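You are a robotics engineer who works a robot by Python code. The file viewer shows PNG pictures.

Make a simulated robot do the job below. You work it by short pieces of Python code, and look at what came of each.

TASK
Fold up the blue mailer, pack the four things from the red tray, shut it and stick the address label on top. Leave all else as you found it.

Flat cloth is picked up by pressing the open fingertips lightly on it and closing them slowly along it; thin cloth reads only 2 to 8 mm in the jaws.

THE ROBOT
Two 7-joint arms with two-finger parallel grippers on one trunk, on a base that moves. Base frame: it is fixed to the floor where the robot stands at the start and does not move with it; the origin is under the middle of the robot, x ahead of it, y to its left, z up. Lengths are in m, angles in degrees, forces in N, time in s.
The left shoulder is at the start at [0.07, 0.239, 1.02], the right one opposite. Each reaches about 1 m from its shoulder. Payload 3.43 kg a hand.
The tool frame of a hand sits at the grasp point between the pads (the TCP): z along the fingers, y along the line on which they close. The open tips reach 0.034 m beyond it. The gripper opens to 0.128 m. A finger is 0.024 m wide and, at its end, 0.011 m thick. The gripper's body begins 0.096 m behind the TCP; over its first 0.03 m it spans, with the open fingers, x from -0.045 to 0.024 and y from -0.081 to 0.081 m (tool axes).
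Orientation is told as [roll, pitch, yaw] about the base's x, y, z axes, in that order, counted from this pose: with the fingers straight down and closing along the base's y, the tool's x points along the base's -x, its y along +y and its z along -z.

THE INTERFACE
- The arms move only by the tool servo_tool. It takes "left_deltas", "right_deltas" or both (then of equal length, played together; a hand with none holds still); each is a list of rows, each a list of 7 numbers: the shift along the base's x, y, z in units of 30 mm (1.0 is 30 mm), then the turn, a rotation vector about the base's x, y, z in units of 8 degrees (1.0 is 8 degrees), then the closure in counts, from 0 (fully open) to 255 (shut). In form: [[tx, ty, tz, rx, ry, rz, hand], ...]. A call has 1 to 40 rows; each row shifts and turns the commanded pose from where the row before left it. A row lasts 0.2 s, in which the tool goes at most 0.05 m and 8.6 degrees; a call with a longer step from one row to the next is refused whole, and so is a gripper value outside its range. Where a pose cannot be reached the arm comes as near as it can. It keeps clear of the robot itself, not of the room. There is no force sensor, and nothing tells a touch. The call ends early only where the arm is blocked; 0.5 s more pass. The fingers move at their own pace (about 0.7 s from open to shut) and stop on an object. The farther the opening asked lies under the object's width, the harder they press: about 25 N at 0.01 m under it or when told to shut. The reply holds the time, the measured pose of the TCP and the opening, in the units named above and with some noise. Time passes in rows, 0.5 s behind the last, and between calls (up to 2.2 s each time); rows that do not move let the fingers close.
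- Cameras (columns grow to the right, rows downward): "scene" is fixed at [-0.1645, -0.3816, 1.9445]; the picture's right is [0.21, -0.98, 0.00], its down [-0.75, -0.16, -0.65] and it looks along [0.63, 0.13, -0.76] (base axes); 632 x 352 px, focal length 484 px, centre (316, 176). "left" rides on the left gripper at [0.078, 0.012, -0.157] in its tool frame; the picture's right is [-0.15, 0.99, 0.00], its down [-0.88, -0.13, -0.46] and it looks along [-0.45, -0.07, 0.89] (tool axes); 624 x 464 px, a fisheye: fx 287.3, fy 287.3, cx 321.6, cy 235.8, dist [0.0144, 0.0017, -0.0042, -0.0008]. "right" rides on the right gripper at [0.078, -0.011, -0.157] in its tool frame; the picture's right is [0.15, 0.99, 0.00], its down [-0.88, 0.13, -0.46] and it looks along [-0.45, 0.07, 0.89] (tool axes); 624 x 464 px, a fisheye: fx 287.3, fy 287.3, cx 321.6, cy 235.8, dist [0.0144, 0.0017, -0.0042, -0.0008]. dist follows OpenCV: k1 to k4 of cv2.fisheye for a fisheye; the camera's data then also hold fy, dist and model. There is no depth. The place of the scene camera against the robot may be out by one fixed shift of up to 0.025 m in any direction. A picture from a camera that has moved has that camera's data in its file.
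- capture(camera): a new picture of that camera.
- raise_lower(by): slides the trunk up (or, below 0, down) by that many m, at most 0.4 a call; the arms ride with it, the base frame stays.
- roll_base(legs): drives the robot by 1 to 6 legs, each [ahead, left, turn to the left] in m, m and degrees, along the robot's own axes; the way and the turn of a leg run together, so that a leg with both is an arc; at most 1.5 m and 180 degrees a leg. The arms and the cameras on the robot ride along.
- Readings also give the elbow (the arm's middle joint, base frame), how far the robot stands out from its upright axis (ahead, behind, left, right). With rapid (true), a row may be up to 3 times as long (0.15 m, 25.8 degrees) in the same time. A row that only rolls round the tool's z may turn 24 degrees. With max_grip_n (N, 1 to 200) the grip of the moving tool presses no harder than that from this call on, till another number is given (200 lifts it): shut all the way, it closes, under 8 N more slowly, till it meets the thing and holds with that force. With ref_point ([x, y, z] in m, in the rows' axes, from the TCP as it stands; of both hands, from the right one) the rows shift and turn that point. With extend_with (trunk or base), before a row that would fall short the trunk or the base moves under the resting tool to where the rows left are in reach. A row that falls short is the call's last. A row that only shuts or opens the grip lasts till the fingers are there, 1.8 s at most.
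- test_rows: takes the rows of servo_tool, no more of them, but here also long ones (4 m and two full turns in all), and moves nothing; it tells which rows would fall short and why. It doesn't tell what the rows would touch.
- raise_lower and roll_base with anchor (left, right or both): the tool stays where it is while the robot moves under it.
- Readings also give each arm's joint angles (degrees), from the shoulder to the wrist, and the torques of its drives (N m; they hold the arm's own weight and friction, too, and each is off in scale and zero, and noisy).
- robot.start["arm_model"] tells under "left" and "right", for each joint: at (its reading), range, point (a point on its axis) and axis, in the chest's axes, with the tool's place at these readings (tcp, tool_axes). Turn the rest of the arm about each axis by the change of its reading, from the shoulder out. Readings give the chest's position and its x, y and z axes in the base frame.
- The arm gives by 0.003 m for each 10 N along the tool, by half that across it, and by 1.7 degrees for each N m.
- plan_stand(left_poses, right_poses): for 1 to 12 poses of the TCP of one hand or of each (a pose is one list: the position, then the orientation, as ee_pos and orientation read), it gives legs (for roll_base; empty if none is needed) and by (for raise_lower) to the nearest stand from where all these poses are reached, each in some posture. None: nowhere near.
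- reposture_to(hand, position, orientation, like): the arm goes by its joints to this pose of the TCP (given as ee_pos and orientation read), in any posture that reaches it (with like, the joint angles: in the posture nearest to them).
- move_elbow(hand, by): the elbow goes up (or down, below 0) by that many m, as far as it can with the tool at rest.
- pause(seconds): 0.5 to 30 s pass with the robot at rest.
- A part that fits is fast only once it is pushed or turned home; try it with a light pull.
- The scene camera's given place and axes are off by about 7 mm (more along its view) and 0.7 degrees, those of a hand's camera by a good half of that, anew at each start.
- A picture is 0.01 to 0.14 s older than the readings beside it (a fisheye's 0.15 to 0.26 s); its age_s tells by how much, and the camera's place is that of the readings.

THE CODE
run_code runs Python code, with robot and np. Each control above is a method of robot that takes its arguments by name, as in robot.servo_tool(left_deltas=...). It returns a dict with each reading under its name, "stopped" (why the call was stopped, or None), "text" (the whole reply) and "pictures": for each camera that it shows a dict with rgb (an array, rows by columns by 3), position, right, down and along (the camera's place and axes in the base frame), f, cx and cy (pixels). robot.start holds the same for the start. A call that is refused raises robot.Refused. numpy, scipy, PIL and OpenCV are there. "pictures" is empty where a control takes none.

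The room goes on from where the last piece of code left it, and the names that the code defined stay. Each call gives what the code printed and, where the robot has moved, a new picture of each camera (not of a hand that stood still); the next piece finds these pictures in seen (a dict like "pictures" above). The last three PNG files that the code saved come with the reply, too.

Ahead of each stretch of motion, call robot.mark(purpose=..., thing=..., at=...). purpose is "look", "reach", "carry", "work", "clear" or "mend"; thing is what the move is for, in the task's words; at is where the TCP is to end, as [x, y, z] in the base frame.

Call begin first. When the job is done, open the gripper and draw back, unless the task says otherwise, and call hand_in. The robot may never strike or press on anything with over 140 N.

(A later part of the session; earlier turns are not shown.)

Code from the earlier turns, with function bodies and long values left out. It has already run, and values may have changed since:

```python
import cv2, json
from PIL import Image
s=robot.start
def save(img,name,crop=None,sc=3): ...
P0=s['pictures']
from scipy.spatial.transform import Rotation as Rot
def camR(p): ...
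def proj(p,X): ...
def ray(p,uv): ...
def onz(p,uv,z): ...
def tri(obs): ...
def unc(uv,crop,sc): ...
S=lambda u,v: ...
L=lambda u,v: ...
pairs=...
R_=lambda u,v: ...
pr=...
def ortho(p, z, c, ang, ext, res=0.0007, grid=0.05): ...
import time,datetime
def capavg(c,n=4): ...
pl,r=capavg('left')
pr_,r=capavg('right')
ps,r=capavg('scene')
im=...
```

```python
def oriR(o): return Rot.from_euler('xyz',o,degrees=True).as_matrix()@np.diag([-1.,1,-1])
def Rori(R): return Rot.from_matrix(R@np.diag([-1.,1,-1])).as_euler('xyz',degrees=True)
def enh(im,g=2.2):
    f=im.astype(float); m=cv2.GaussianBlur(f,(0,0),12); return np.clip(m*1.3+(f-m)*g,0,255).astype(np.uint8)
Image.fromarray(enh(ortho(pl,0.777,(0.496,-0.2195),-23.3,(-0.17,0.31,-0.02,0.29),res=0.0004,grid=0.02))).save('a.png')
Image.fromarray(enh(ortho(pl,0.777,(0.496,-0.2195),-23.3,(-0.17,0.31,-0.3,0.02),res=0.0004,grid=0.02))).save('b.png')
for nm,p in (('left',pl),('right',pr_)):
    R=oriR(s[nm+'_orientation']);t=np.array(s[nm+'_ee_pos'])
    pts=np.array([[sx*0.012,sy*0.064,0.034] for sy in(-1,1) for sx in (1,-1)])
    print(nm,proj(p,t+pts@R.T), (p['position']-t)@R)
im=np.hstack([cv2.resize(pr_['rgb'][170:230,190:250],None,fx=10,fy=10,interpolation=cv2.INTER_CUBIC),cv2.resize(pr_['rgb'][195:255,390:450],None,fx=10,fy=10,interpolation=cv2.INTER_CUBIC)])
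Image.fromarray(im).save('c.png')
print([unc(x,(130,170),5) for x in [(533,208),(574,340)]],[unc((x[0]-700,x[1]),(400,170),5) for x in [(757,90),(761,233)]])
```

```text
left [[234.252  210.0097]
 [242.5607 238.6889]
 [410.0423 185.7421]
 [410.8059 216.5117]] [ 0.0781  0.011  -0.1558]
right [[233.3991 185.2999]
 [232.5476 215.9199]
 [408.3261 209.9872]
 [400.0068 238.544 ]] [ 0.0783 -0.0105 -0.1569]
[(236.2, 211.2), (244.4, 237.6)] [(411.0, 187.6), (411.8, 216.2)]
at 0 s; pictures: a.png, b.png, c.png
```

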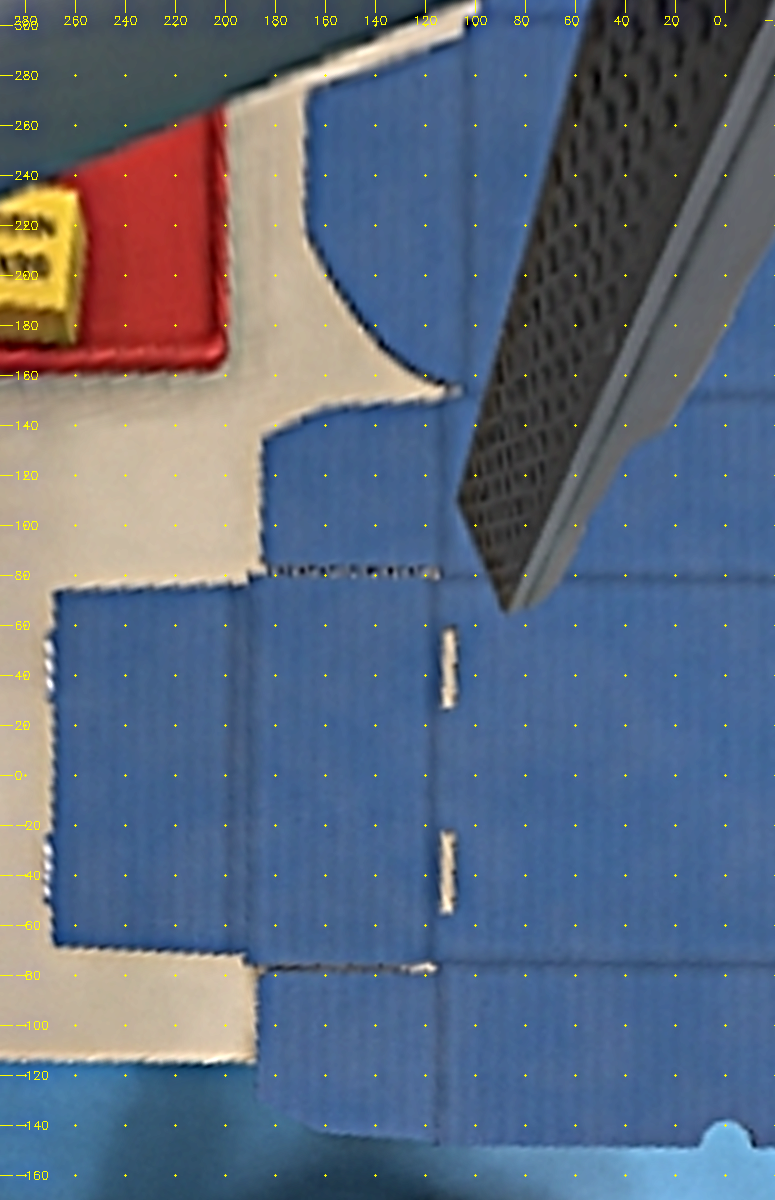

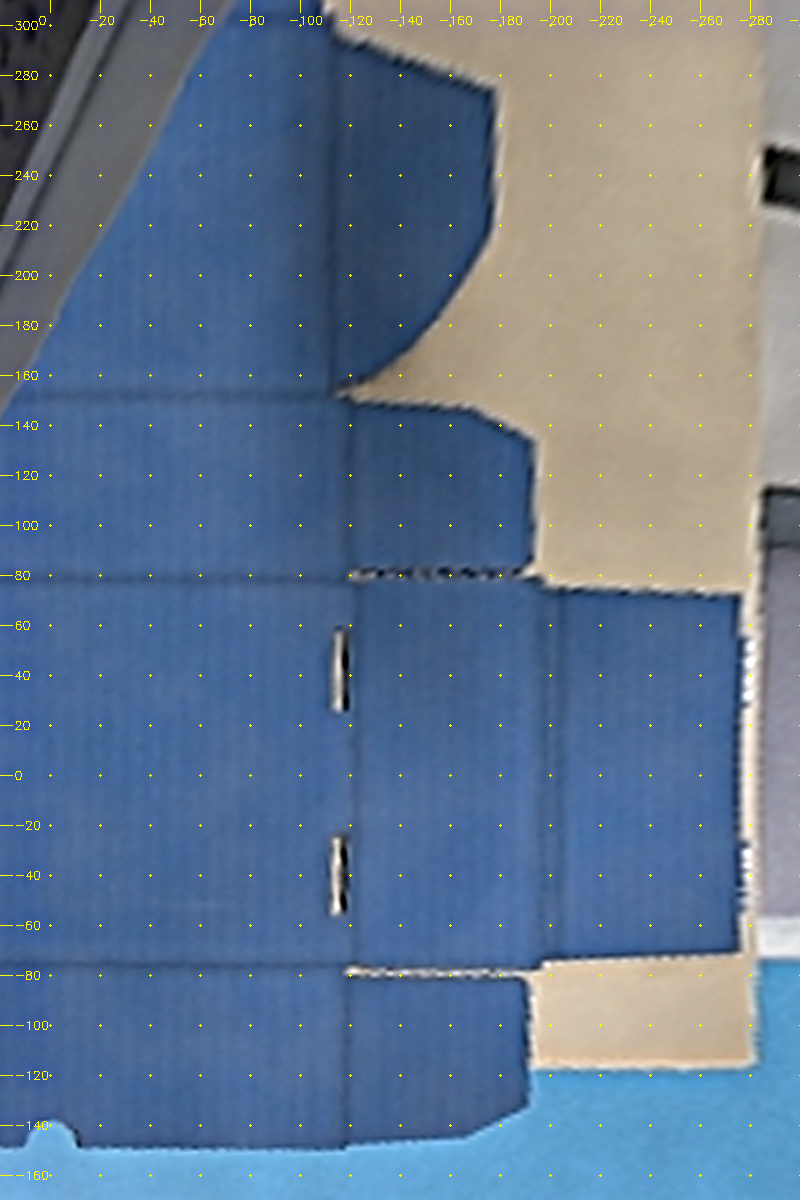

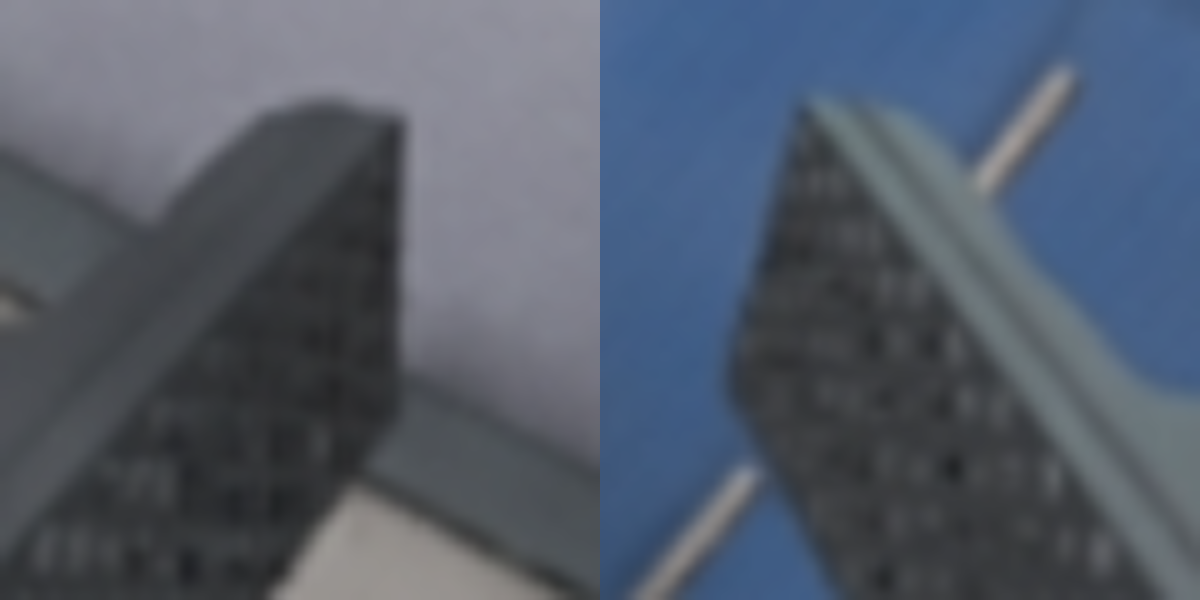

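```python
lib=r'''
import numpy as np, cv2
from PIL import Image
from scipy.spatial.transform import Rotation as Rot, RotationSpline, Slerp
from scipy.interpolate import PchipInterpolator, CubicSpline
from scipy.optimize import least_squares
rad=np.radians; deg=np.degrees
def Rz(a): return Rot.from_euler('z',a,degrees=True).as_matrix()
def Ry(a): return Rot.from_euler('y',a,degrees=True).as_matrix()
def Rx(a): return Rot.from_euler('x',a,degrees=True).as_matrix()
WO=np.array([0.496,-0.2205,0.775]); WR=Rz(-23.3)   # fixed work frame (mm): u ahead, v left, z up
def W2B(p): return WO+np.array(p,float)@WR.T/1000
def B2W(p): return (np.array(p,float)-WO)@WR*1000
D0=np.diag([-1.,1,-1])
def TR(az=0,tilt=0,yaw=0):
    # fingers lean by tilt from straight down toward azimuth az (0=+u, 90=+v); yaw = turn about the vertical before leaning (0: closing along v, camera on the robot side)
    a=rad(az); ax=np.array([np.sin(a),-np.cos(a),0])
    return Rot.from_rotvec(ax*rad(tilt)).as_matrix()@Rz(yaw)@D0
def cl(gap): return float(np.clip(255*(1-gap/128.),0,255))
# ---- blank model
DIM=dict(a=76.5,b=118.5,h=73.5,e=116,ew=73,ho=75,sp=7,hi=71.5,lid=151,lw=108,dw=65,tk=66,tw=103)
def panels(D=None):
    D=D or DIM; a,b,h,e,ew,ho,sp,hi,lid,lw,dw,tk,tw=[D[k] for k in 'a b h e ew ho sp hi lid lw dw tk tw'.split()]
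    P={'base':(None,None,None,[(-a,-b),(a,-b),(a,b),(-a,b)])}
    for n,q in(('F',-1),('B',1)):
        P[n]=('base',(q*a,0),(0,-q),[(q*a,-e),(q*(a+h),-e),(q*(a+h),e),(q*a,e)])
        for m,t in(('l',1),('r',-1)):
            P[n+m]=(n,(0,t*e),(t,0),[(q*(a+3),t*e),(q*(a+3),t*(e+ew)),(q*(a+h-17),t*(e+ew)),(q*(a+h-5),t*(e+ew-24)),(q*(a+h-2),t*e)])
    u=a+h
    P['lid']=('B',(u,0),(0,-1),[(u,-lw),(u+lid,-lw),(u+lid,lw),(u,lw)])
    w=u+lid
    P['T']=('lid',(w,0),(0,-1),[(w,-tw),(w+tk-18,-tw),(w+tk-5,-tw+5),(w+tk,-tw+18),(w+tk,tw-18),(w+tk-5,tw-5),(w+tk-18,tw),(w,tw)])
    for m,t in(('l',1),('r',-1)):
        P['D'+m]=('lid',(0,t*lw),(t,0),[(u+3,t*lw),(u+14,t*(lw+24)),(u+38,t*(lw+48)),(u+67,t*(lw+dw)),(w-27,t*(lw+dw)),(w-6,t*lw)])
        P['O'+m]=('base',(0,t*b),(t,0),[(-a,t*b),(-a,t*(b+ho)),(a,t*(b+ho)),(a,t*b)])
        P['S'+m]=('O'+m,(0,t*(b+ho)),(t,0),[(-a+3,t*(b+ho)),(-a+3,t*(b+ho+sp)),(a-3,t*(b+ho+sp)),(a-3,t*(b+ho))])
        y=b+ho+sp
        P['I'+m]=('S'+m,(0,t*y),(t,0),[(-a+3,t*y),(-a+5.5,t*(y+hi)),(a-5.5,t*(y+hi)),(a-3,t*y)])
    return P
def fold(st,D=None):
    # st: angles by panel name, and u,v,z,yaw,(pitch,roll) of the base in the work frame
    P=panels(D); T={}
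    for n,(par,pt,ax,poly) in P.items():
        if par is None: T[n]=(Rz(st.get('yaw',0))@Ry(st.get('pitch',0))@Rx(st.get('roll',0)),np.array([st.get('u',0),st.get('v',0),st.get('z',1.)],float))
        else:
            R=Rot.from_rotvec(np.array([ax[0],ax[1],0.])*rad(st.get(n,0))).as_matrix(); p=np.array([pt[0],pt[1],0.])
            R0,t0=T[par]; T[n]=(R0@R,t0+R0@(p-R@p))
    return {n:np.c_[np.array(P[n][3],float),np.zeros(len(P[n][3]))]@T[n][0].T+T[n][1] for n in P},T
def mp(st,n,u,v,w=0,D=None):
    R,t=fold(st,D)[1][n]; return R@np.array([u,v,w],float)+t
# ---- arm model
def fk(M,q):
    R=np.eye(3);t=np.zeros(3);pts=[]
    for i in range(7):
        p=np.array(M['point'][i]);a=np.array(M['axis'][i]);a=a/np.linalg.norm(a)
        pts.append(R@p+t)
        r=Rot.from_rotvec(a*rad(q[i]-M['at'][i])).as_matrix()
        t=t+R@(p-r@p);R=R@r
    return R@np.array(M['tcp'])+t,R@np.array(M['tool_axes']).T,np.array(pts)
def ik(M,p,R,q0,w=0.02):
    lo,hi=np.array(M['range']).T;mid=(lo+hi)/2;hf=(hi-lo)/2
    def f(q):
        a,b,_=fk(M,q)
        return np.r_[(a-p)*100,Rot.from_matrix(b@R.T).as_rotvec()*30,w*10*((q-mid)/hf)**3,(q-q0)*0.0005]
    r=least_squares(f,np.clip(q0,lo+.1,hi-.1),bounds=(lo,hi),max_nfev=60)
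    return r.x,np.linalg.norm(r.fun[:6]),np.min(np.minimum(r.x-lo,hi-r.x))
'''
open('lib.py','w').write(lib); exec(lib)
AM=s['arm_model']
def chk(hand,tip,R,chest=(-543,6,245),q0=None,show=True):
    p=(np.array(tip,float)-34*R[:,2]-np.array(chest))/1000
    q,e,m=ik(AM[hand],p,R,np.array(AM[hand]['at']) if q0 is None else q0)
    el=fk(AM[hand],q)[2][3]*1000+chest
    if show: print(hand,np.round(tip),'q',np.round(q),'err %.2f margin %.0f'%(e,m),'elbow',np.round(el))
    return q
for cz in (245,350,450):
    print('chest z',cz)
    c=(-543,6,cz)
    chk('left',(10,0,0),TR(),c)
    chk('left',(-10,10,0),TR(0,25,0),c)
    q=chk('right',(-130,-50,-25),TR(35,40,35),c)
    q=chk('right',(-55,-50,50),TR(35,40,35),c,q)
    q=chk('right',(245,-130,0),TR(),c,q)
    q=chk('right',(70,-108,170),TR(0,90,0),c,q)
    q=chk('right',(-25,-105,35),TR(90,35,60),c,q)
    q=chk('right',(0,-270,0),TR(90,50,90),c,q)
    q=chk('right',(0,-110,20),TR(),c,q)
```

```text
chest z 245
left [10  0  0] q [ 101.   15. -101.  100.  -80.   80.  -97.] err 0.00 margin 35 elbow [-61. 326. 323.]
left [-10  10   0] q [ 105.   15. -106.  124. -109.   80.  -68.] err 0.00 margin 20 elbow [-66. 327. 347.]
right [-130  -50  -25] q [ -66.  147.   50.  144. -141.   48.  -85.] err 7.85 margin 0 elbow [-127. -444.  380.]
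right [-55 -50  50] q [ -60.  147.   58.  144. -131.   54.  -88.] err 1.68 margin 0 elbow [-145. -442.  421.]
right [ 245 -130    0] q [ -66.  147.   56.   88.  -70.   58. -134.] err 12.97 margin 0 elbow [-127. -442.  383.]
right [  70 -108  170] q [ -66.  147.   62.  144. -164.   99.  -63.] err 6.96 margin 0 elbow [-128. -440.  386.]
right [ -25 -105   35] q [ -44.  147.   19.  123. -164.  -19.  -83.] err 4.13 margin 0 elbow [-200. -456.  488.]
right [   0 -270    0] q [ -49.  139.    3.  101. -159.  -49. -132.] err 0.00 margin 5 elbow [-212. -513.  434.]
right [   0 -110   20] q [ -66.  147.   66.  114.  -75.   70. -106.] err 2.30 margin 0 elbow [-128. -440.  388.]
chest z 350
left [10  0  0] q [  90.   15. -103.   99.  -92.   78.  -95.] err 0.00 margin 37 elbow [-53. 324. 343.]
left [-10  10   0] q [  91.   14. -110.  122. -123.   82.  -66.] err 0.00 margin 22 elbow [-53. 323. 351.]
right [-130  -50  -25] q [ -66.  147.   32.  144. -164.   41.  -72.] err 10.02 margin 0 elbow [-128. -450.  477.]
right [-55 -50  50] q [ -66.  147.   42.  144. -156.   49.  -76.] err 3.52 margin 0 elbow [-128. -446.  482.]
right [ 245 -130    0] q [ -66.  147.   46.   93.  -71.   45. -133.] err 16.26 margin 0 elbow [-127. -445.  483.]
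right [  70 -108  170] q [ -66.  147.   53.  144. -164.   93.  -57.] err 12.63 margin 0 elbow [-127. -443.  486.]
right [ -25 -105   35] q [ -59.  147.   22.  120. -164.  -11.  -89.] err 2.89 margin 0 elbow [-147. -454.  515.]
right [   0 -270    0] q [ -64.  138.    8.   96. -155.  -46. -142.] err 0.00 margin 2 elbow [-172. -514.  463.]
right [   0 -110   20] q [ -66.  147.   51.  118.  -83.   53. -104.] err 5.73 margin 0 elbow [-127. -443.  485.]
chest z 450
left [10  0  0] q [  79.   14. -103.   94. -102.   76.  -97.] err 0.00 margin 37 elbow [-62. 318. 361.]
left [-10  10   0] q [  78.   14. -112.  115. -136.   81.  -68.] err 0.00 margin 28 elbow [-65. 325. 353.]
right [-130  -50  -25] q [  -5.   22.  -32.  137. -164.   80. -172.] err 2.22 margin 0 elbow [-483. -379.   47.]
right [-55 -50  50] q [  49.   41.  -82.  137. -159.   76. -121.] err 0.00 margin 5 elbow [-213. -486.  227.]
right [ 245 -130    0] q [  76.    7.  -92.   35.  -95.   77. -152.] err 0.00 margin 20 elbow [ -59. -255.  350.]
right [  70 -108  170] q [  98.   -0. -147.  126. -164.  115.  -25.] err 6.37 margin 0 elbow [ -48. -213.  487.]
right [ -25 -105   35] q [  99.   39. -138.  115.  -90.   16. -172.] err 2.18 margin 0 elbow [-132. -486.  483.]
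right [   0 -270    0] q [  89.   50. -147.   85. -164.  -42. -142.] err 4.00 margin 0 elbow [-187. -548.  421.]
right [   0 -110   20] q [  82.   30. -105.  106. -102.   74. -101.] err 0.00 margin 38 elbow [ -95. -419.  389.]
at 0 s; pictures: none, as the robot has not moved
```

```python
QN=np.array([90,20,-100,100,-90,78,-97.])
for cu,cz in ((-543,245),(-543,350),(-543,430),(-600,350)):
    print('chest',cu,cz)
    c=(cu,6,cz)
    for tip,R in [((-130,-50,-25),TR(35,40,35)),((-55,-50,50),TR(35,40,35)),((-130,-50,-25),TR(20,30,20)),((245,-130,0),TR()),((70,-108,170),TR(0,90,0)),((70,-108,170),TR(0,60,0)),((-25,-105,35),TR(90,35,60)),((0,-270,0),TR(90,50,90)),((0,-270,0),TR(90,50,0)),((0,-110,20),TR())]:
        chk('right',tip,R,c,QN)
```

```text
chest -543 245
right [-130  -50  -25] q [ 102.   31. -118.  144. -138.   64.  -88.] err 7.29 margin 0 elbow [ -98. -424.  312.]
right [-55 -50  50] q [  96.   39.  -94.  144. -124.   74. -104.] err 1.69 margin 0 elbow [-126. -479.  283.]
right [-130  -50  -25] q [ 107.   19. -115.  144. -121.   74.  -68.] err 4.25 margin 0 elbow [ -76. -342.  356.]
right [ 245 -130    0] q [  95.   12.  -98.   47.  -82.   88. -146.] err 0.00 margin 26 elbow [ -52. -292.  278.]
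right [  70 -108  170] q [ 124.    5. -147.  144. -164.  112.  -24.] err 0.24 margin 0 elbow [-106. -247.  463.]
right [  70 -108  170] q [ 117.   31. -109.  139. -135.   90.  -67.] err 0.00 margin 5 elbow [-131. -428.  410.]
right [ -25 -105   35] q [  52.   37.  -33.  119.  -90.   97. -172.] err 0.16 margin 0 elbow [-182. -477.   51.]
right [   0 -270    0] q [ 108.   56. -147.   95. -164.  -47. -130.] err 11.37 margin 0 elbow [-223. -575.  302.]
right [   0 -270    0] q [  53.   66.  -51.  101.  -59.   72. -155.] err 0.00 margin 17 elbow [-308. -614.  144.]
right [   0 -110   20] q [ 104.   32. -102.  111.  -80.   82. -103.] err 0.00 margin 33 elbow [-105. -429.  334.]
chest -543 350
right [-130  -50  -25] q [  51.   39.  -90.  144. -163.   82. -114.] err 3.29 margin 0 elbow [-199. -475.  130.]
right [-55 -50  50] q [  74.   40.  -93.  144. -145.   78. -108.] err 0.50 margin 0 elbow [-142. -483.  253.]
right [-130  -50  -25] q [  82.   23. -117.  144. -146.   88.  -71.] err 1.55 margin 0 elbow [ -75. -369.  284.]
right [ 245 -130    0] q [  86.   12.  -97.   45.  -88.   82. -147.] err 0.00 margin 25 elbow [ -51. -286.  316.]
right [  70 -108  170] q [ 110.    2. -147.  136. -164.  115.  -24.] err 3.38 margin 0 elbow [ -65. -227.  476.]
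right [  70 -108  170] q [ 104.   29. -115.  139. -152.   94.  -62.] err 0.00 margin 5 elbow [ -96. -415.  430.]
right [ -25 -105   35] q [  78.   52.  -89.  121.  -90.   54. -172.] err 2.17 margin 0 elbow [-191. -548.  291.]
right [   0 -270    0] q [  98.   54. -147.   92. -164.  -42. -138.] err 7.83 margin 0 elbow [-209. -568.  364.]
right [   0 -270    0] q [  36.   60.  -41.   96.  -67.   73. -162.] err 0.01 margin 10 elbow [-318. -591.  176.]
right [   0 -110   20] q [  92.   31. -103.  111.  -92.   78. -101.] err 0.00 margin 33 elbow [ -94. -428.  359.]
chest -543 430
right [-130  -50  -25] q [  -4.   21.  -31.  140. -164.   84. -172.] err 2.00 margin 0 elbow [-476. -370.   24.]
right [-55 -50  50] q [  57.   41.  -89.  139. -157.   76. -116.] err 0.00 margin 5 elbow [-186. -487.  243.]
right [-130  -50  -25] q [  63.   28. -111.  139. -161.   91.  -83.] err 0.00 margin 3 elbow [-131. -408.  245.]
right [ 245 -130    0] q [  79.    9.  -95.   38.  -92.   77. -150.] err 0.00 margin 22 elbow [ -56. -264.  345.]
right [  70 -108  170] q [ 101.    0. -147.  128. -164.  115.  -25.] err 5.82 margin 0 elbow [ -50. -216.  485.]
right [  70 -108  170] q [  93.   28. -119.  136. -164.   96.  -61.] err 0.00 margin 0 elbow [ -85. -410.  436.]
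right [ -25 -105   35] q [  98.   42. -132.  117.  -90.   22. -172.] err 2.25 margin 0 elbow [-144. -503.  458.]
right [   0 -270    0] q [  91.   51. -147.   87. -164.  -42. -142.] err 4.78 margin 0 elbow [-192. -553.  411.]
right [   0 -270    0] q [  26.   52.  -32.   89.  -75.   76. -168.] err 0.00 margin 4 elbow [-328. -557.  193.]
right [   0 -110   20] q [  83.   31. -103.  107. -101.   76. -101.] err 0.00 margin 37 elbow [ -95. -423.  376.]
chest -600 350
right [-130  -50  -25] q [  56.   41.  -89.  142. -159.   79. -114.] err 0.00 margin 2 elbow [-244. -486.  160.]
right [-55 -50  50] q [  75.   41.  -92.  136. -141.   71. -114.] err 0.00 margin 8 elbow [-199. -488.  265.]
right [-130  -50  -25] q [  78.   29. -107.  139. -144.   86.  -84.] err 0.00 margin 5 elbow [-155. -415.  260.]
right [ 245 -130    0] q [  84.   -3.  -89.   10.  -93.   82. -167.] err 1.65 margin 5 elbow [-109. -177.  306.]
right [  70 -108  170] q [ 110.    2. -147.  128. -164.  109.  -27.] err 3.70 margin 0 elbow [-122. -232.  476.]
right [  70 -108  170] q [  99.   32. -110.  130. -153.   88.  -72.] err 0.00 margin 11 elbow [-156. -431.  404.]
right [ -25 -105   35] q [  79.   48.  -89.  114.  -90.   55. -172.] err 4.22 margin 0 elbow [-227. -527.  293.]
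right [   0 -270    0] q [  98.   48. -147.   80. -164.  -51. -133.] err 6.28 margin 0 elbow [-230. -536.  366.]
right [   0 -270    0] q [  43.   53.  -43.   85.  -69.   78. -165.] err 0.00 margin 7 elbow [-328. -561.  167.]
right [   0 -110   20] q [  92.   29. -102.   99.  -90.   79. -110.] err 0.00 margin 36 elbow [-142. -410.  357.]
at 0 s; pictures: none, as the robot has not moved
```

```python
def rot(ax,a): ax=np.array(ax,float); return Rot.from_rotvec(ax/np.linalg.norm(ax)*rad(a)).as_matrix()
def lidpose(B,lid,D,s0=95,r=35):
    st=dict(B=B,lid=lid,Dr=D); R,t=fold(st)[1]['Dr']
    return R@np.array([150+s0,-108-r,0])+t, R@rot((1,0,0),90)@D0
poses=[((-130,0,-35),TR(0,30,0)),((-130,0,40),TR(0,30,0)),((-50,0,50),TR(0,30,0)),((245,-150,0),TR()),lidpose(0,0,45),lidpose(45,0,20),lidpose(90,0,0),lidpose(115,-25,0),((-25,-105,35),TR(90,25,0)),((0,-270,0),TR(90,50,0)),((0,-110,20),TR())]
for cu,cz in ((-543,380),(-543,430),(-570,380)):
    print('chest',cu,cz)
    for tip,R in poses: chk('right',tip,R,(cu,6,cz),QN)
```

```text
chest -543 380
right [-130    0  -35] q [  84.    4. -123.  135. -139.   94.  -39.] err 0.00 margin 9 elbow [ -50. -231.  322.]
right [-130    0   40] q [  96.    2. -119.  141. -127.   91.  -36.] err 0.00 margin 3 elbow [ -48. -218.  414.]
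right [-50   0  50] q [  96.   11. -114.  131. -127.   86.  -53.] err 0.00 margin 13 elbow [ -51. -282.  413.]
right [ 245 -150    0] q [  83.   13.  -96.   44.  -89.   80. -148.] err 0.00 margin 24 elbow [ -55. -296.  328.]
right [ 245. -133.   26.] q [  64.   19.  -43.   39.  -89.   85. -172.] err 0.16 margin 0 elbow [ -94. -351.  226.]
right [ 187. -141.  129.] q [  38.   33.  -22.   95.  -90.   63. -172.] err 8.81 margin 0 elbow [-227. -457.  114.]
right [  77. -143.  170.] q [  88.   49. -122.   83. -157.  -63. -129.] err 0.00 margin 7 elbow [-177. -539.  355.]
right [  45. -143.  163.] q [  87.   53. -122.   89. -158.  -60. -130.] err 0.00 margin 6 elbow [-196. -556.  352.]
right [ -25 -105   35] q [  74.   47.  -86.  117.  -94.   65. -113.] err 0.00 margin 27 elbow [-172. -523.  298.]
right [   0 -270    0] q [  32.   57.  -38.   94.  -70.   73. -164.] err 0.01 margin 8 elbow [-322. -580.  183.]
right [   0 -110   20] q [  88.   31. -103.  110.  -96.   78. -101.] err 0.00 margin 34 elbow [ -93. -426.  365.]
chest -543 430
right [-130    0  -35] q [  77.    5. -125.  130. -146.   95.  -43.] err 0.00 margin 14 elbow [ -63. -245.  315.]
right [-130    0   40] q [  88.    3. -122.  137. -135.   94.  -38.] err 0.00 margin 7 elbow [ -47. -225.  402.]
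right [-50   0  50] q [  89.   11. -116.  128. -134.   87.  -54.] err 0.00 margin 16 elbow [ -50. -285.  407.]
right [ 245 -150    0] q [  79.   11.  -95.   39.  -92.   77. -151.] err 0.00 margin 21 elbow [ -58. -280.  346.]
right [ 245. -133.   26.] q [  61.   20.  -44.   41.  -90.   81. -172.] err 1.54 margin 0 elbow [-105. -353.  251.]
right [ 187. -141.  129.] q [  88.   39. -130.   71. -149.  -50.  -87.] err 0.00 margin 15 elbow [-130. -485.  401.]
right [  77. -143.  170.] q [  82.   47. -122.   78. -156.  -65. -132.] err 0.00 margin 8 elbow [-168. -526.  374.]
right [  45. -143.  163.] q [  81.   50. -122.   84. -158.  -62. -134.] err 0.00 margin 6 elbow [-186. -543.  372.]
right [ -25 -105   35] q [  69.   46.  -86.  114.  -98.   62. -115.] err 0.00 margin 30 elbow [-177. -519.  318.]
right [   0 -270    0] q [  26.   52.  -32.   89.  -75.   76. -168.] err 0.00 margin 4 elbow [-328. -557.  193.]
right [   0 -110   20] q [  83.   31. -103.  107. -101.   76. -101.] err 0.00 margin 37 elbow [ -95. -423.  376.]
chest -570 380
right [-130    0  -35] q [  84.    7. -121.  132. -139.   92.  -45.] err 0.00 margin 12 elbow [ -78. -253.  322.]
right [-130    0   40] q [  96.    5. -117.  137. -128.   89.  -42.] err 0.00 margin 7 elbow [ -75. -244.  411.]
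right [-50   0  50] q [  95.   13. -113.  128. -127.   84.  -58.] err 0.00 margin 16 elbow [ -79. -297.  407.]
right [ 245 -150    0] q [  82.    5.  -93.   26.  -90.   81. -159.] err 0.01 margin 13 elbow [ -78. -238.  321.]
right [ 245. -133.   26.] q [  66.   18.  -44.   35.  -90.   84. -172.] err 1.91 margin 0 elbow [-113. -340.  238.]
right [ 187. -141.  129.] q [  41.   33.  -25.   92.  -90.   62. -172.] err 9.65 margin 0 elbow [-239. -455.  126.]
right [  77. -143.  170.] q [  88.   46. -123.   77. -156.  -66. -127.] err 0.00 margin 8 elbow [-187. -521.  352.]
right [  45. -143.  163.] q [  87.   50. -122.   83. -157.  -63. -129.] err 0.00 margin 7 elbow [-205. -540.  351.]
right [ -25 -105   35] q [  75.   45.  -86.  112.  -91.   65. -116.] err 0.00 margin 32 elbow [-190. -514.  300.]
right [   0 -270    0] q [  35.   54.  -39.   89.  -71.   76. -165.] err 0.00 margin 7 elbow [-326. -567.  179.]
right [   0 -110   20] q [  88.   30. -102.  104.  -94.   78. -105.] err 0.00 margin 37 elbow [-117. -418.  365.]
at 0 s; pictures: none, as the robot has not moved
```

```python
c=(-543,6,405)
for tip,R in [((-132,-95,-45),TR(0,22,10)),((-132,-95,40),TR(0,22,10)),((-48,-95,50),TR(0,22,10))]: chk('right',tip,R,c,QN)
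q=QN+np.array([0,0,0,0,0,0,120])
for B,l,D in [(0,0,90),(0,0,45),(20,0,35),(45,0,20),(70,0,10),(90,0,0),(115,-25,0)]:
    t,R=lidpose(B,l,D); q=chk('right',t,R@Rz(180),c,q)
VIEWS=[dict(name='scene',p=ps),dict(name='left',p=pl),dict(name='right',p=pr_)]
robot.mark(purpose='reach',thing='blue mailer',at=list(W2B((-5,20,36))))
r=robot.roll_base(legs=[[0,0,-23.3]]); print(r['text'])
r=robot.raise_lower(by=0.16,anchor='both'); print(r['text'])
```

```text
right [-132  -95  -45] q [  73.   27. -116.  138. -145.   91.  -70.] err 0.00 margin 6 elbow [-100. -397.  280.]
right [-132  -95   40] q [  90.   23. -117.  144. -130.   88.  -63.] err 0.80 margin 0 elbow [ -71. -373.  389.]
right [-48 -95  50] q [  89.   30. -109.  134. -126.   83.  -80.] err 0.00 margin 10 elbow [ -89. -416.  387.]
right [ 245. -108.   36.] q [ 84.   9. -96.  42. -88.  81.  34.] err 0.00 margin 32 elbow [ -50. -264.  359.]
right [ 245. -133.   26.] q [ 72.  22. -77.  34. -58.  74.   1.] err 0.00 margin 32 elbow [ -84. -360.  286.]
right [ 228. -137.   77.] q [ 64.  36. -68.  63. -58.  57.  -6.] err 0.00 margin 58 elbow [-145. -462.  259.]
right [ 187. -141.  129.] q [ 52.  42. -56.  73. -44.  53. -38.] err 0.00 margin 62 elbow [-199. -500.  217.]
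right [ 128. -142.  161.] q [ 45.  45. -49.  80. -35.  57. -68.] err 0.00 margin 58 elbow [-235. -517.  194.]
right [  77. -143.  170.] q [ 43.  45. -47.  81. -31.  67. -91.] err 0.00 margin 48 elbow [-244. -520.  189.]
right [  45. -143.  163.] q [ 38.  48. -45.  87. -31.  64. -91.] err 0.00 margin 51 elbow [-269. -535.  183.]
t: 1.7
left_ee_pos: [0.4754, -0.2166, 1.034]
left_orientation: [0.2, 0.1, -22.8]
left_finger_gap: 0.1279
left_joint angles: [103.6, 11.1, -67.9, 94.0, -73.7, 113.0, -91.1]
left_joint torques: [27.11, -1.56, 10.24, -2.88, -0.32, -0.16, -0.03]
left_elbow: [0.5596, 0.0815, 1.1304]
right_ee_pos: [0.1408, -0.5849, 1.013]
right_orientation: [0.1, 0.1, -22.7]
right_finger_gap: 0.1281
right_joint angles: [15.0, 110.5, 9.4, 121.2, -59.7, 99.7, -147.2]
right_joint torques: [7.42, 22.62, 6.9, -6.8, 0.23, -0.05, -0.11]
right_elbow: [-0.193, -0.6127, 1.1787]
trunk travel left (down, up): [-0.5, 0.44]
robot x, y, heading: [0.001, -0.0002, -22.9]
stands out: [0.583, 0.299, 0.363, 0.726]
chest position: [0.0022, -0.0019, 1.0195]
chest axes: [[0.9216, -0.3881, -0.0033], [0.3881, 0.9216, 0.0015], [0.0025, -0.0026, 1.0]]
t: 4.6
left_ee_pos: [0.4758, -0.2167, 1.0324]
left_orientation: [0.2, 0.1, -22.8]
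left_finger_gap: 0.1279
left_joint angles: [90.5, 14.2, -75.8, 104.8, -85.9, 103.7, -88.9]
left_joint torques: [27.55, -1.5, 10.35, -1.63, -0.2, -0.15, -0.01]
left_elbow: [0.5746, 0.0974, 1.1882]
right_ee_pos: [0.1384, -0.5851, 1.0129]
right_orientation: [0.1, 0.2, -22.7]
right_finger_gap: 0.1281
right_joint angles: [26.8, 101.2, -20.8, 131.9, -78.2, 88.1, -142.9]
right_joint torques: [7.65, 22.98, 8.14, -3.12, 0.43, -0.18, -0.14]
right_elbow: [-0.1953, -0.6369, 1.255]
trunk travel left (down, up): [-0.66, 0.28]
robot x, y, heading: [0.001, -0.0002, -22.9]
stands out: [0.584, 0.299, 0.377, 0.745]
chest position: [0.0028, -0.0025, 1.1767]
chest axes: [[0.9219, -0.3873, -0.003], [0.3873, 0.9219, 0.0018], [0.0021, -0.0028, 1.0]]
at 5 s; pictures: scene, right, left
```

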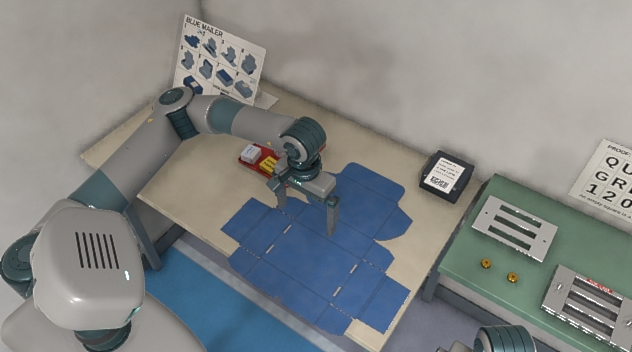

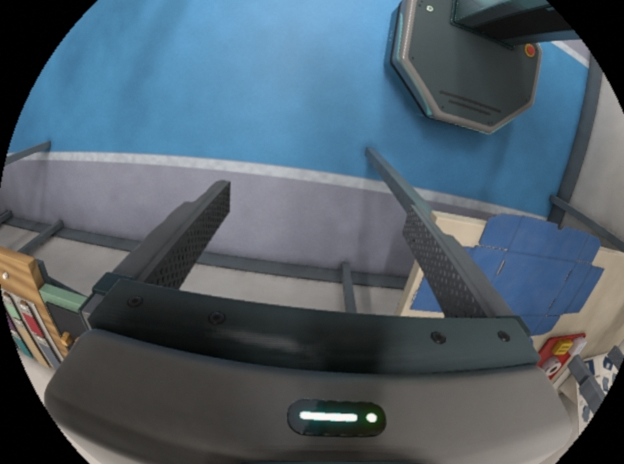

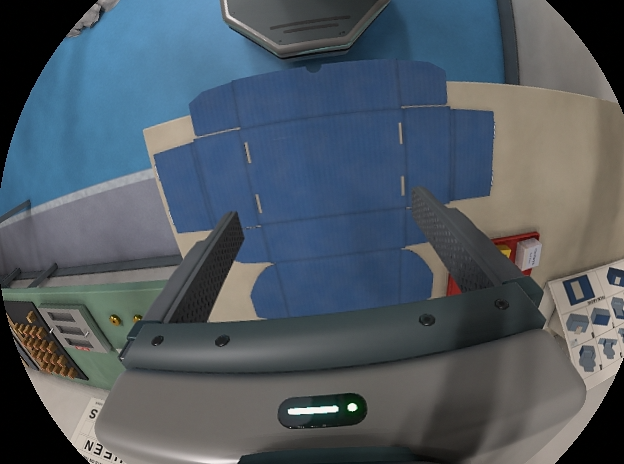

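```python
def pin(p,uv,fov,size=900,up=(0,0,1)):
    d=ray(p,uv); rt=np.cross(d,up); rt/=np.linalg.norm(rt); dn=np.cross(d,rt)
    g=np.linspace(-1,1,size)*np.tan(rad(fov/2))
    X=p['position']+d+g[None,:,None]*rt+g[:,None,None]*dn
    m=proj(p,X.reshape(-1,3)).reshape(size,size,2).astype(np.float32)
    return cv2.remap(p['rgb'],m[...,0],m[...,1],cv2.INTER_CUBIC)
pl1,_=capavg('left'); pr1,_=capavg('right'); ps1,_=capavg('scene')
VIEWS+= [dict(name='scene',p=ps1),dict(name='left',p=pl1),dict(name='right',p=pr1)]
Image.fromarray(pin(pl1,(592,315),26)).save('a.png')
save(ps1['rgb'],'b.png',(165,5,285,125),8)
print(pl1['position'],_.keys())
```

```text
[ 0.4088 -0.1755  1.1911] dict_keys(['stopped', 'text', 'taken', 'pictures'])
at 5 s; pictures: a.png, b.png
```

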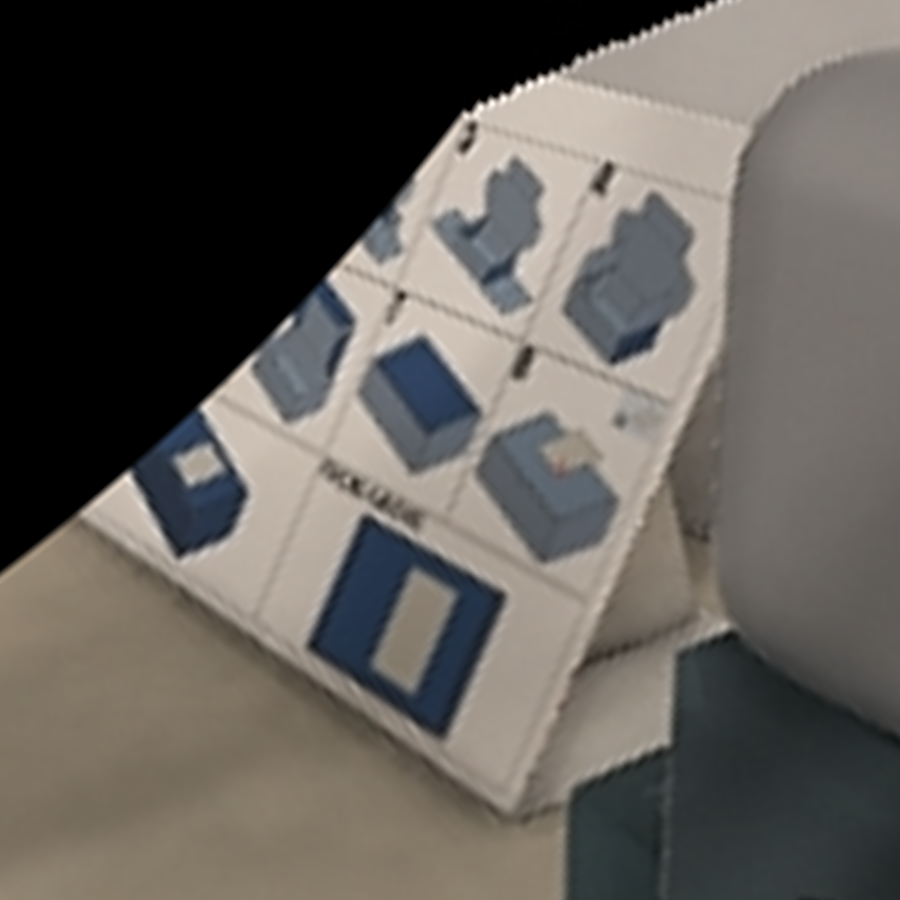

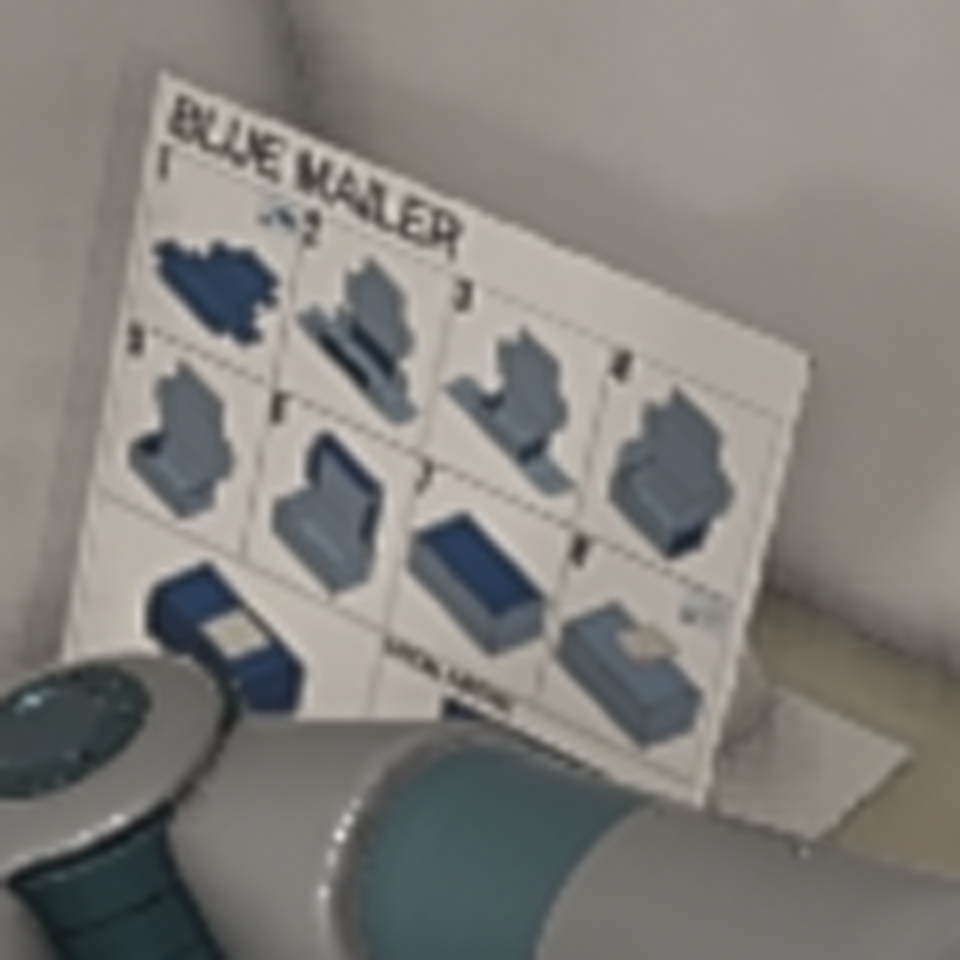

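```python
lib2=r'''
HN={'L':'left','R':'right'}
def meas(r,h):
    R=WR.T@oriR(r[HN[h]+'_orientation']); return B2W(r[HN[h]+'_ee_pos'])+34*R[:,2],R,r[HN[h]+'_finger_gap']*1000
def sync(r,hs='LR'):
    for h in hs:
        t,R,g=meas(r,h); CMD[h]=[t,R,CMD[h][2] if h in CMD else 128.]
def ang(A,B): return deg(np.linalg.norm(Rot.from_matrix(A@B.T).as_rotvec()))
def path(h,wps,v=35,w=7.5,start=None):
    # wps: (tip,R,gap[,rows]); None keeps the last value. Returns one pose per row.
    t0,R0,g0=start or CMD[h]; T=[0.];Pp=[np.array(t0,float)];Rs=[R0];G=[g0]
    for wp in wps:
        t=Pp[-1] if wp[0] is None else np.array(wp[0],float); R=Rs[-1] if wp[1] is None else wp[1]; g=G[-1] if wp[2] is None else wp[2]
        n=max(np.linalg.norm((t-34*R[:,2])-(Pp[-1]-34*Rs[-1][:,2]))/v,ang(R,Rs[-1])/w,1e-3)
        if len(wp)>3 and wp[3]: n=max(wp[3],ang(R,Rs[-1])/8.4)
        T.append(T[-1]+n);Pp.append(t);Rs.append(R);G.append(g)
    T=np.array(T);Pp=np.array(Pp);N=int(np.ceil(T[-1]-1e-6))
    f=PchipInterpolator(T,Pp); sl=Slerp(T,Rot.from_matrix(Rs))
    while True:
        ts=np.linspace(0,T[-1],N+1); ts[-1]=T[-1]
        X=f(ts);Q=sl(ts).as_matrix();g=np.interp(ts,T,G)
        tc=X-34*Q[:,:,2]
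        if np.linalg.norm(np.diff(tc,axis=0),axis=1).max()<49.5: break
        N+=1
    return [[X[i],Q[i],g[i]] for i in range(1,N+1)]
def rows(h,ps):
    t,R,g=CMD[h];out=[]
    for t1,R1,g1 in ps:
        d=WR@((t1-34*R1[:,2])-(t-34*R[:,2]))/30; rv=WR@deg(Rot.from_matrix(R1@R.T).as_rotvec())/8
        out.append([*map(float,d),*map(float,rv),cl(g1)]);t,R=t1,R1
    return out
def hold(h,n,p=None): return [list(p or CMD[h]) for _ in range(n)]
def report(r):
    print('t',r['t'],'stopped',r['stopped'])
    for h in 'LR':
        t,R,g=meas(r,h)
        print(h,'tip',np.round(t,1),'err',np.round(t-CMD[h][0],1),'rot err',np.round(deg(Rot.from_matrix(R@CMD[h][1].T).as_rotvec()),1),'gap %.1f'%g,'q',np.round(r[HN[h]+'_joint angles']).astype(int),'tq',r[HN[h]+'_joint torques'])
def test(L=None,R=None):
    ps={h:p for h,p in(('L',L),('R',R)) if p}; n=max(map(len,ps.values()))
    ps={h:p+[p[-1]]*(n-len(p)) for h,p in ps.items()}
    k=int(np.ceil(n/40)); idx=sorted(set(list(range(k-1,n,k))+[n-1]))
    r=robot.test_rows(**{HN[h]+'_deltas':rows(h,[p[i] for i in idx]) for h,p in ps.items()}); print(n,'rows:',r['text'])
def go(L=None,R=None,**kw):
    global LAST
    ps={h:p for h,p in(('L',L),('R',R)) if p}; n=max(map(len,ps.values()))
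    ps={h:p+[p[-1]]*(n-len(p)) for h,p in ps.items()}
    for i in range(0,n,40):
        r=robot.servo_tool(**{HN[h]+'_deltas':rows(h,p[i:i+40]) for h,p in ps.items()},**kw); LAST=r
        for h,p in ps.items(): CMD[h]=list(p[i:i+40][-1])
        if r['stopped']: print(r['text']); break
    report(r); return r
def mark(purpose,thing,p):
    robot.mark(purpose=purpose,thing=thing,at=[float(x) for x in W2B(p[0]-34*p[1][:,2])])
'''
open('lib2.py','w').write(lib2); exec(lib2)
CMD={}; sync(r); print(CMD)
pL=path('L',[((-5,20,15),TR(),128)])
pR=path('R',[((-200,-200,90),TR(0,12,8),40),((-175,-95,-20),TR(0,22,10),0)])
test(pL,pR)
```

```text
{'L': [array([-20.1161,  -4.3818, 223.4003]), array([[-1.    , -0.0087, -0.0018],
       [-0.0087,  1.    ,  0.0035],
       [ 0.0017,  0.0035, -1.    ]]), 128.0], 'R': [array([-184.3398, -476.2545,  203.9003]), array([[-0.9999, -0.0105, -0.0035],
       [-0.0105,  0.9999,  0.0017],
       [ 0.0035,  0.0017, -1.    ]]), 128.0]}
13 rows: right hand would fall short: row 3, 4, 5, 6, 7, 8, 9, 10, 11, 12, 13 (row 3: joint 4 at its end (1 is at the shoulder); short by 0.025 m and 1.0 degrees; the last pose is in reach with the trunk moved by 0.05 m; with extend_with the robot looks for a place from which the rows are in reach)
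at 5 s; pictures: scene
```

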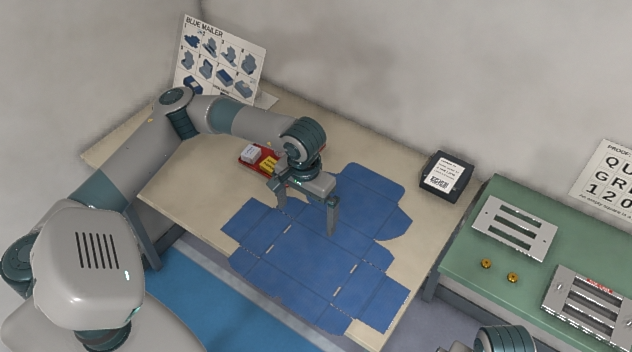

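```python
RF=TR(0,20,10)
def ftip(cu,cz,v=-70):
    # tip centre so that the leading lower corner of the shut fingers is at (cu,cz)
    C=np.array([RF@[sx*12,sy*11,0] for sx in(1,-1) for sy in(1,-1)]); c=C[np.argmax(C[:,0])]
    return (cu-c[0],v,cz-c[2])
pL=path('L',[((0,45,15),TR(),112)])
pR=path('R',[((-95,-290,140),TR(0,6,4),70),((-150,-110,70),TR(0,16,8),10),(ftip(-160,15),RF,0)])
test(pL,pR)
pF=path('R',[(ftip(-141,-42),RF,0),(ftip(-136.6,10),RF,0),(ftip(-121.7,34),RF,0),(ftip(-95,51),RF,0),(ftip(-77.5,54),RF,0),(ftip(-45,42),RF,0)],v=15,start=pR[-1])
test(pL,pR+pF)
```

```text
15 rows: right hand would fall short: row 10, 11, 12, 13, 14, 15 (row 10: joint 4 at its end (1 is at the shoulder); short by 0.021 m and 1.0 degrees; the last pose is in reach with the trunk moved by 0.05 m; with extend_with the robot looks for a place from which the rows are in reach)
30 rows: right hand would fall short: row 10, 11, 12, 13, 14, 15 (row 10: joint 4 at its end (1 is at the shoulder); short by 0.021 m and 1.0 degrees; another posture of the arm reaches the last pose; with extend_with the robot looks for a place from which the rows are in reach)
at 5 s; pictures: scene
```

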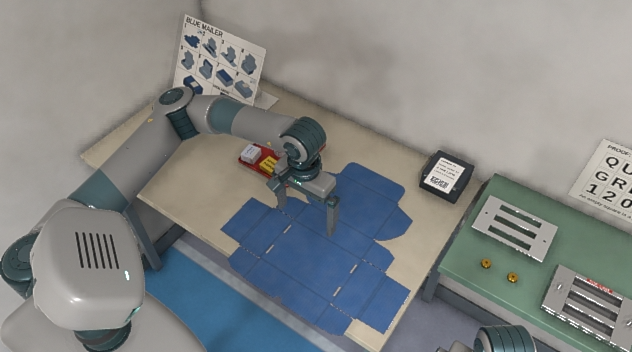

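```python
for j4 in (144,141,138,10,20,30):
    q=QN.copy();q[3]=j4;pts=fk(AM['right'],q)[2];print(j4,np.linalg.norm(pts[5]-pts[1]))
def shoulder(r,h):
    A=np.array(r['chest axes']); return B2W(np.array(r['chest position'])+np.array(AM[HN[h]]['point'][1])@A)
LAST=r
sh=shoulder(r,'R');print(sh)
print([int(np.linalg.norm(t-270*R[:,2]-sh)) for t,R,g in pR+pF])
for d in [(0,0,60),(-30,0,0),(-30,0,30)]:
    print(d,[int(np.linalg.norm(t-270*R[:,2]-sh-d)) for t,R,g in pR+pF], np.linalg.norm(np.array([235,-150,270])-sh-d))
```

```text
144 0.3110412753026837
141 0.3285510288824797
138 0.345931372272158
10 0.7678503227295164
20 0.7649118838283007
30 0.7562361911113326
[-470.1866 -231.7442  402.0718]
[380, 376, 373, 369, 363, 356, 345, 330, 315, 301, 291, 285, 283, 286, 295, 312, 325, 334, 338, 334, 326, 317, 312, 314, 318, 326, 336, 348, 361, 375]
(0, 0, 60) [374, 373, 371, 368, 364, 359, 350, 337, 324, 313, 306, 303, 305, 314, 327, 347, 362, 371, 375, 371, 361, 349, 343, 342, 344, 349, 358, 369, 382, 397] 735.4330768871893
(-30, 0, 0) [404, 402, 400, 397, 392, 385, 375, 360, 345, 331, 320, 312, 309, 310, 316, 333, 346, 354, 358, 355, 347, 339, 335, 337, 342, 350, 361, 373, 386, 401] 751.4149251814919
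(-30, 0, 30) [401, 399, 398, 395, 391, 386, 376, 362, 348, 335, 325, 319, 318, 322, 331, 349, 362, 371, 375, 372, 363, 353, 348, 349, 353, 360, 370, 382, 396, 410] 757.263955160621
at 5 s; pictures: none, as the robot has not moved
```

```python
r=robot.raise_lower(by=0.06,anchor='both'); LAST=r; sync(r); report(r); sh=shoulder(r,'R')
pL=path('L',[((0,45,15),TR(),112)])
pR=path('R',[((-125,-290,110),TR(0,0,4),70),((-150,-110,50),TR(0,3,8),10),((-172,-70,12),TR(0,10,10),0)])
pF=path('R',[(ftip(-141,-42),RF,0),(ftip(-136.6,10),RF,0),(ftip(-121.7,34),RF,0),(ftip(-95,51),RF,0),(ftip(-77.5,54),RF,0),(ftip(-45,42),RF,0)],v=15,start=pR[-1])
print([int(np.linalg.norm(t-270*R[:,2]-sh)) for t,R,g in pR+pF])
test(pL,pR+pF)
```

```text
t 6.3 stopped None
L tip [-20.4  -4.2 223.8] err [0. 0. 0.] rot err [0. 0. 0.] gap 127.9 q [ 86  15 -79 106 -92 100 -89] tq [27.92, -1.68, 11.05, -0.58, -0.23, -0.01, -0.05]
R tip [-183.7 -476.2  204. ] err [0. 0. 0.] rot err [0. 0. 0.] gap 128.1 q [  24  100  -29  133  -86   80 -142] tq [6.79, 23.13, 8.36, -2.28, 0.33, -0.07, -0.09]
[370, 367, 364, 363, 361, 359, 356, 352, 350, 350, 353, 358, 354, 351, 363, 371, 376, 377, 375, 367, 355, 346, 343, 343, 346, 352, 361, 371, 383, 397]
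30 rows: every row is in reach
at 6 s; pictures: scene
```

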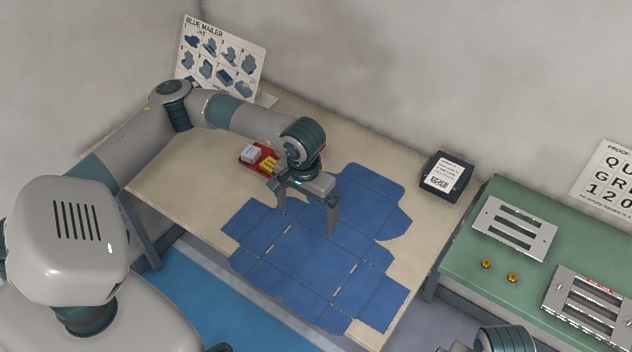

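```python
mark('reach','blue mailer',pR[-1])
r=go(pL,pR)
pl2,_=capavg('left'); pr2,_=capavg('right'); ps2,_=capavg('scene')
VIEWS+= [dict(name='scene',p=ps2),dict(name='left',p=pl2),dict(name='right',p=pr2)]
```

```text
t 10.4 stopped None
L tip [-1.1 46.4 17.7] err [-1.1  1.4  2.7] rot err [-0.4  0.  -0.1] gap 111.7 q [  72   21  -94  102 -109   84  -98] tq [26.94, -1.23, 10.7, 1.4, -0.21, -0.01, -0.01]
R tip [-173.2  -70.    12.5] err [-1.2  0.   0.5] rot err [-0.  -0.1 -0.1] gap 0.2 q [  57   27  -94  138 -134  102  -82] tq [22.61, 2.61, 6.26, 6.03, 0.16, -0.11, -0.09]
at 10 s; pictures: scene, right, left
```

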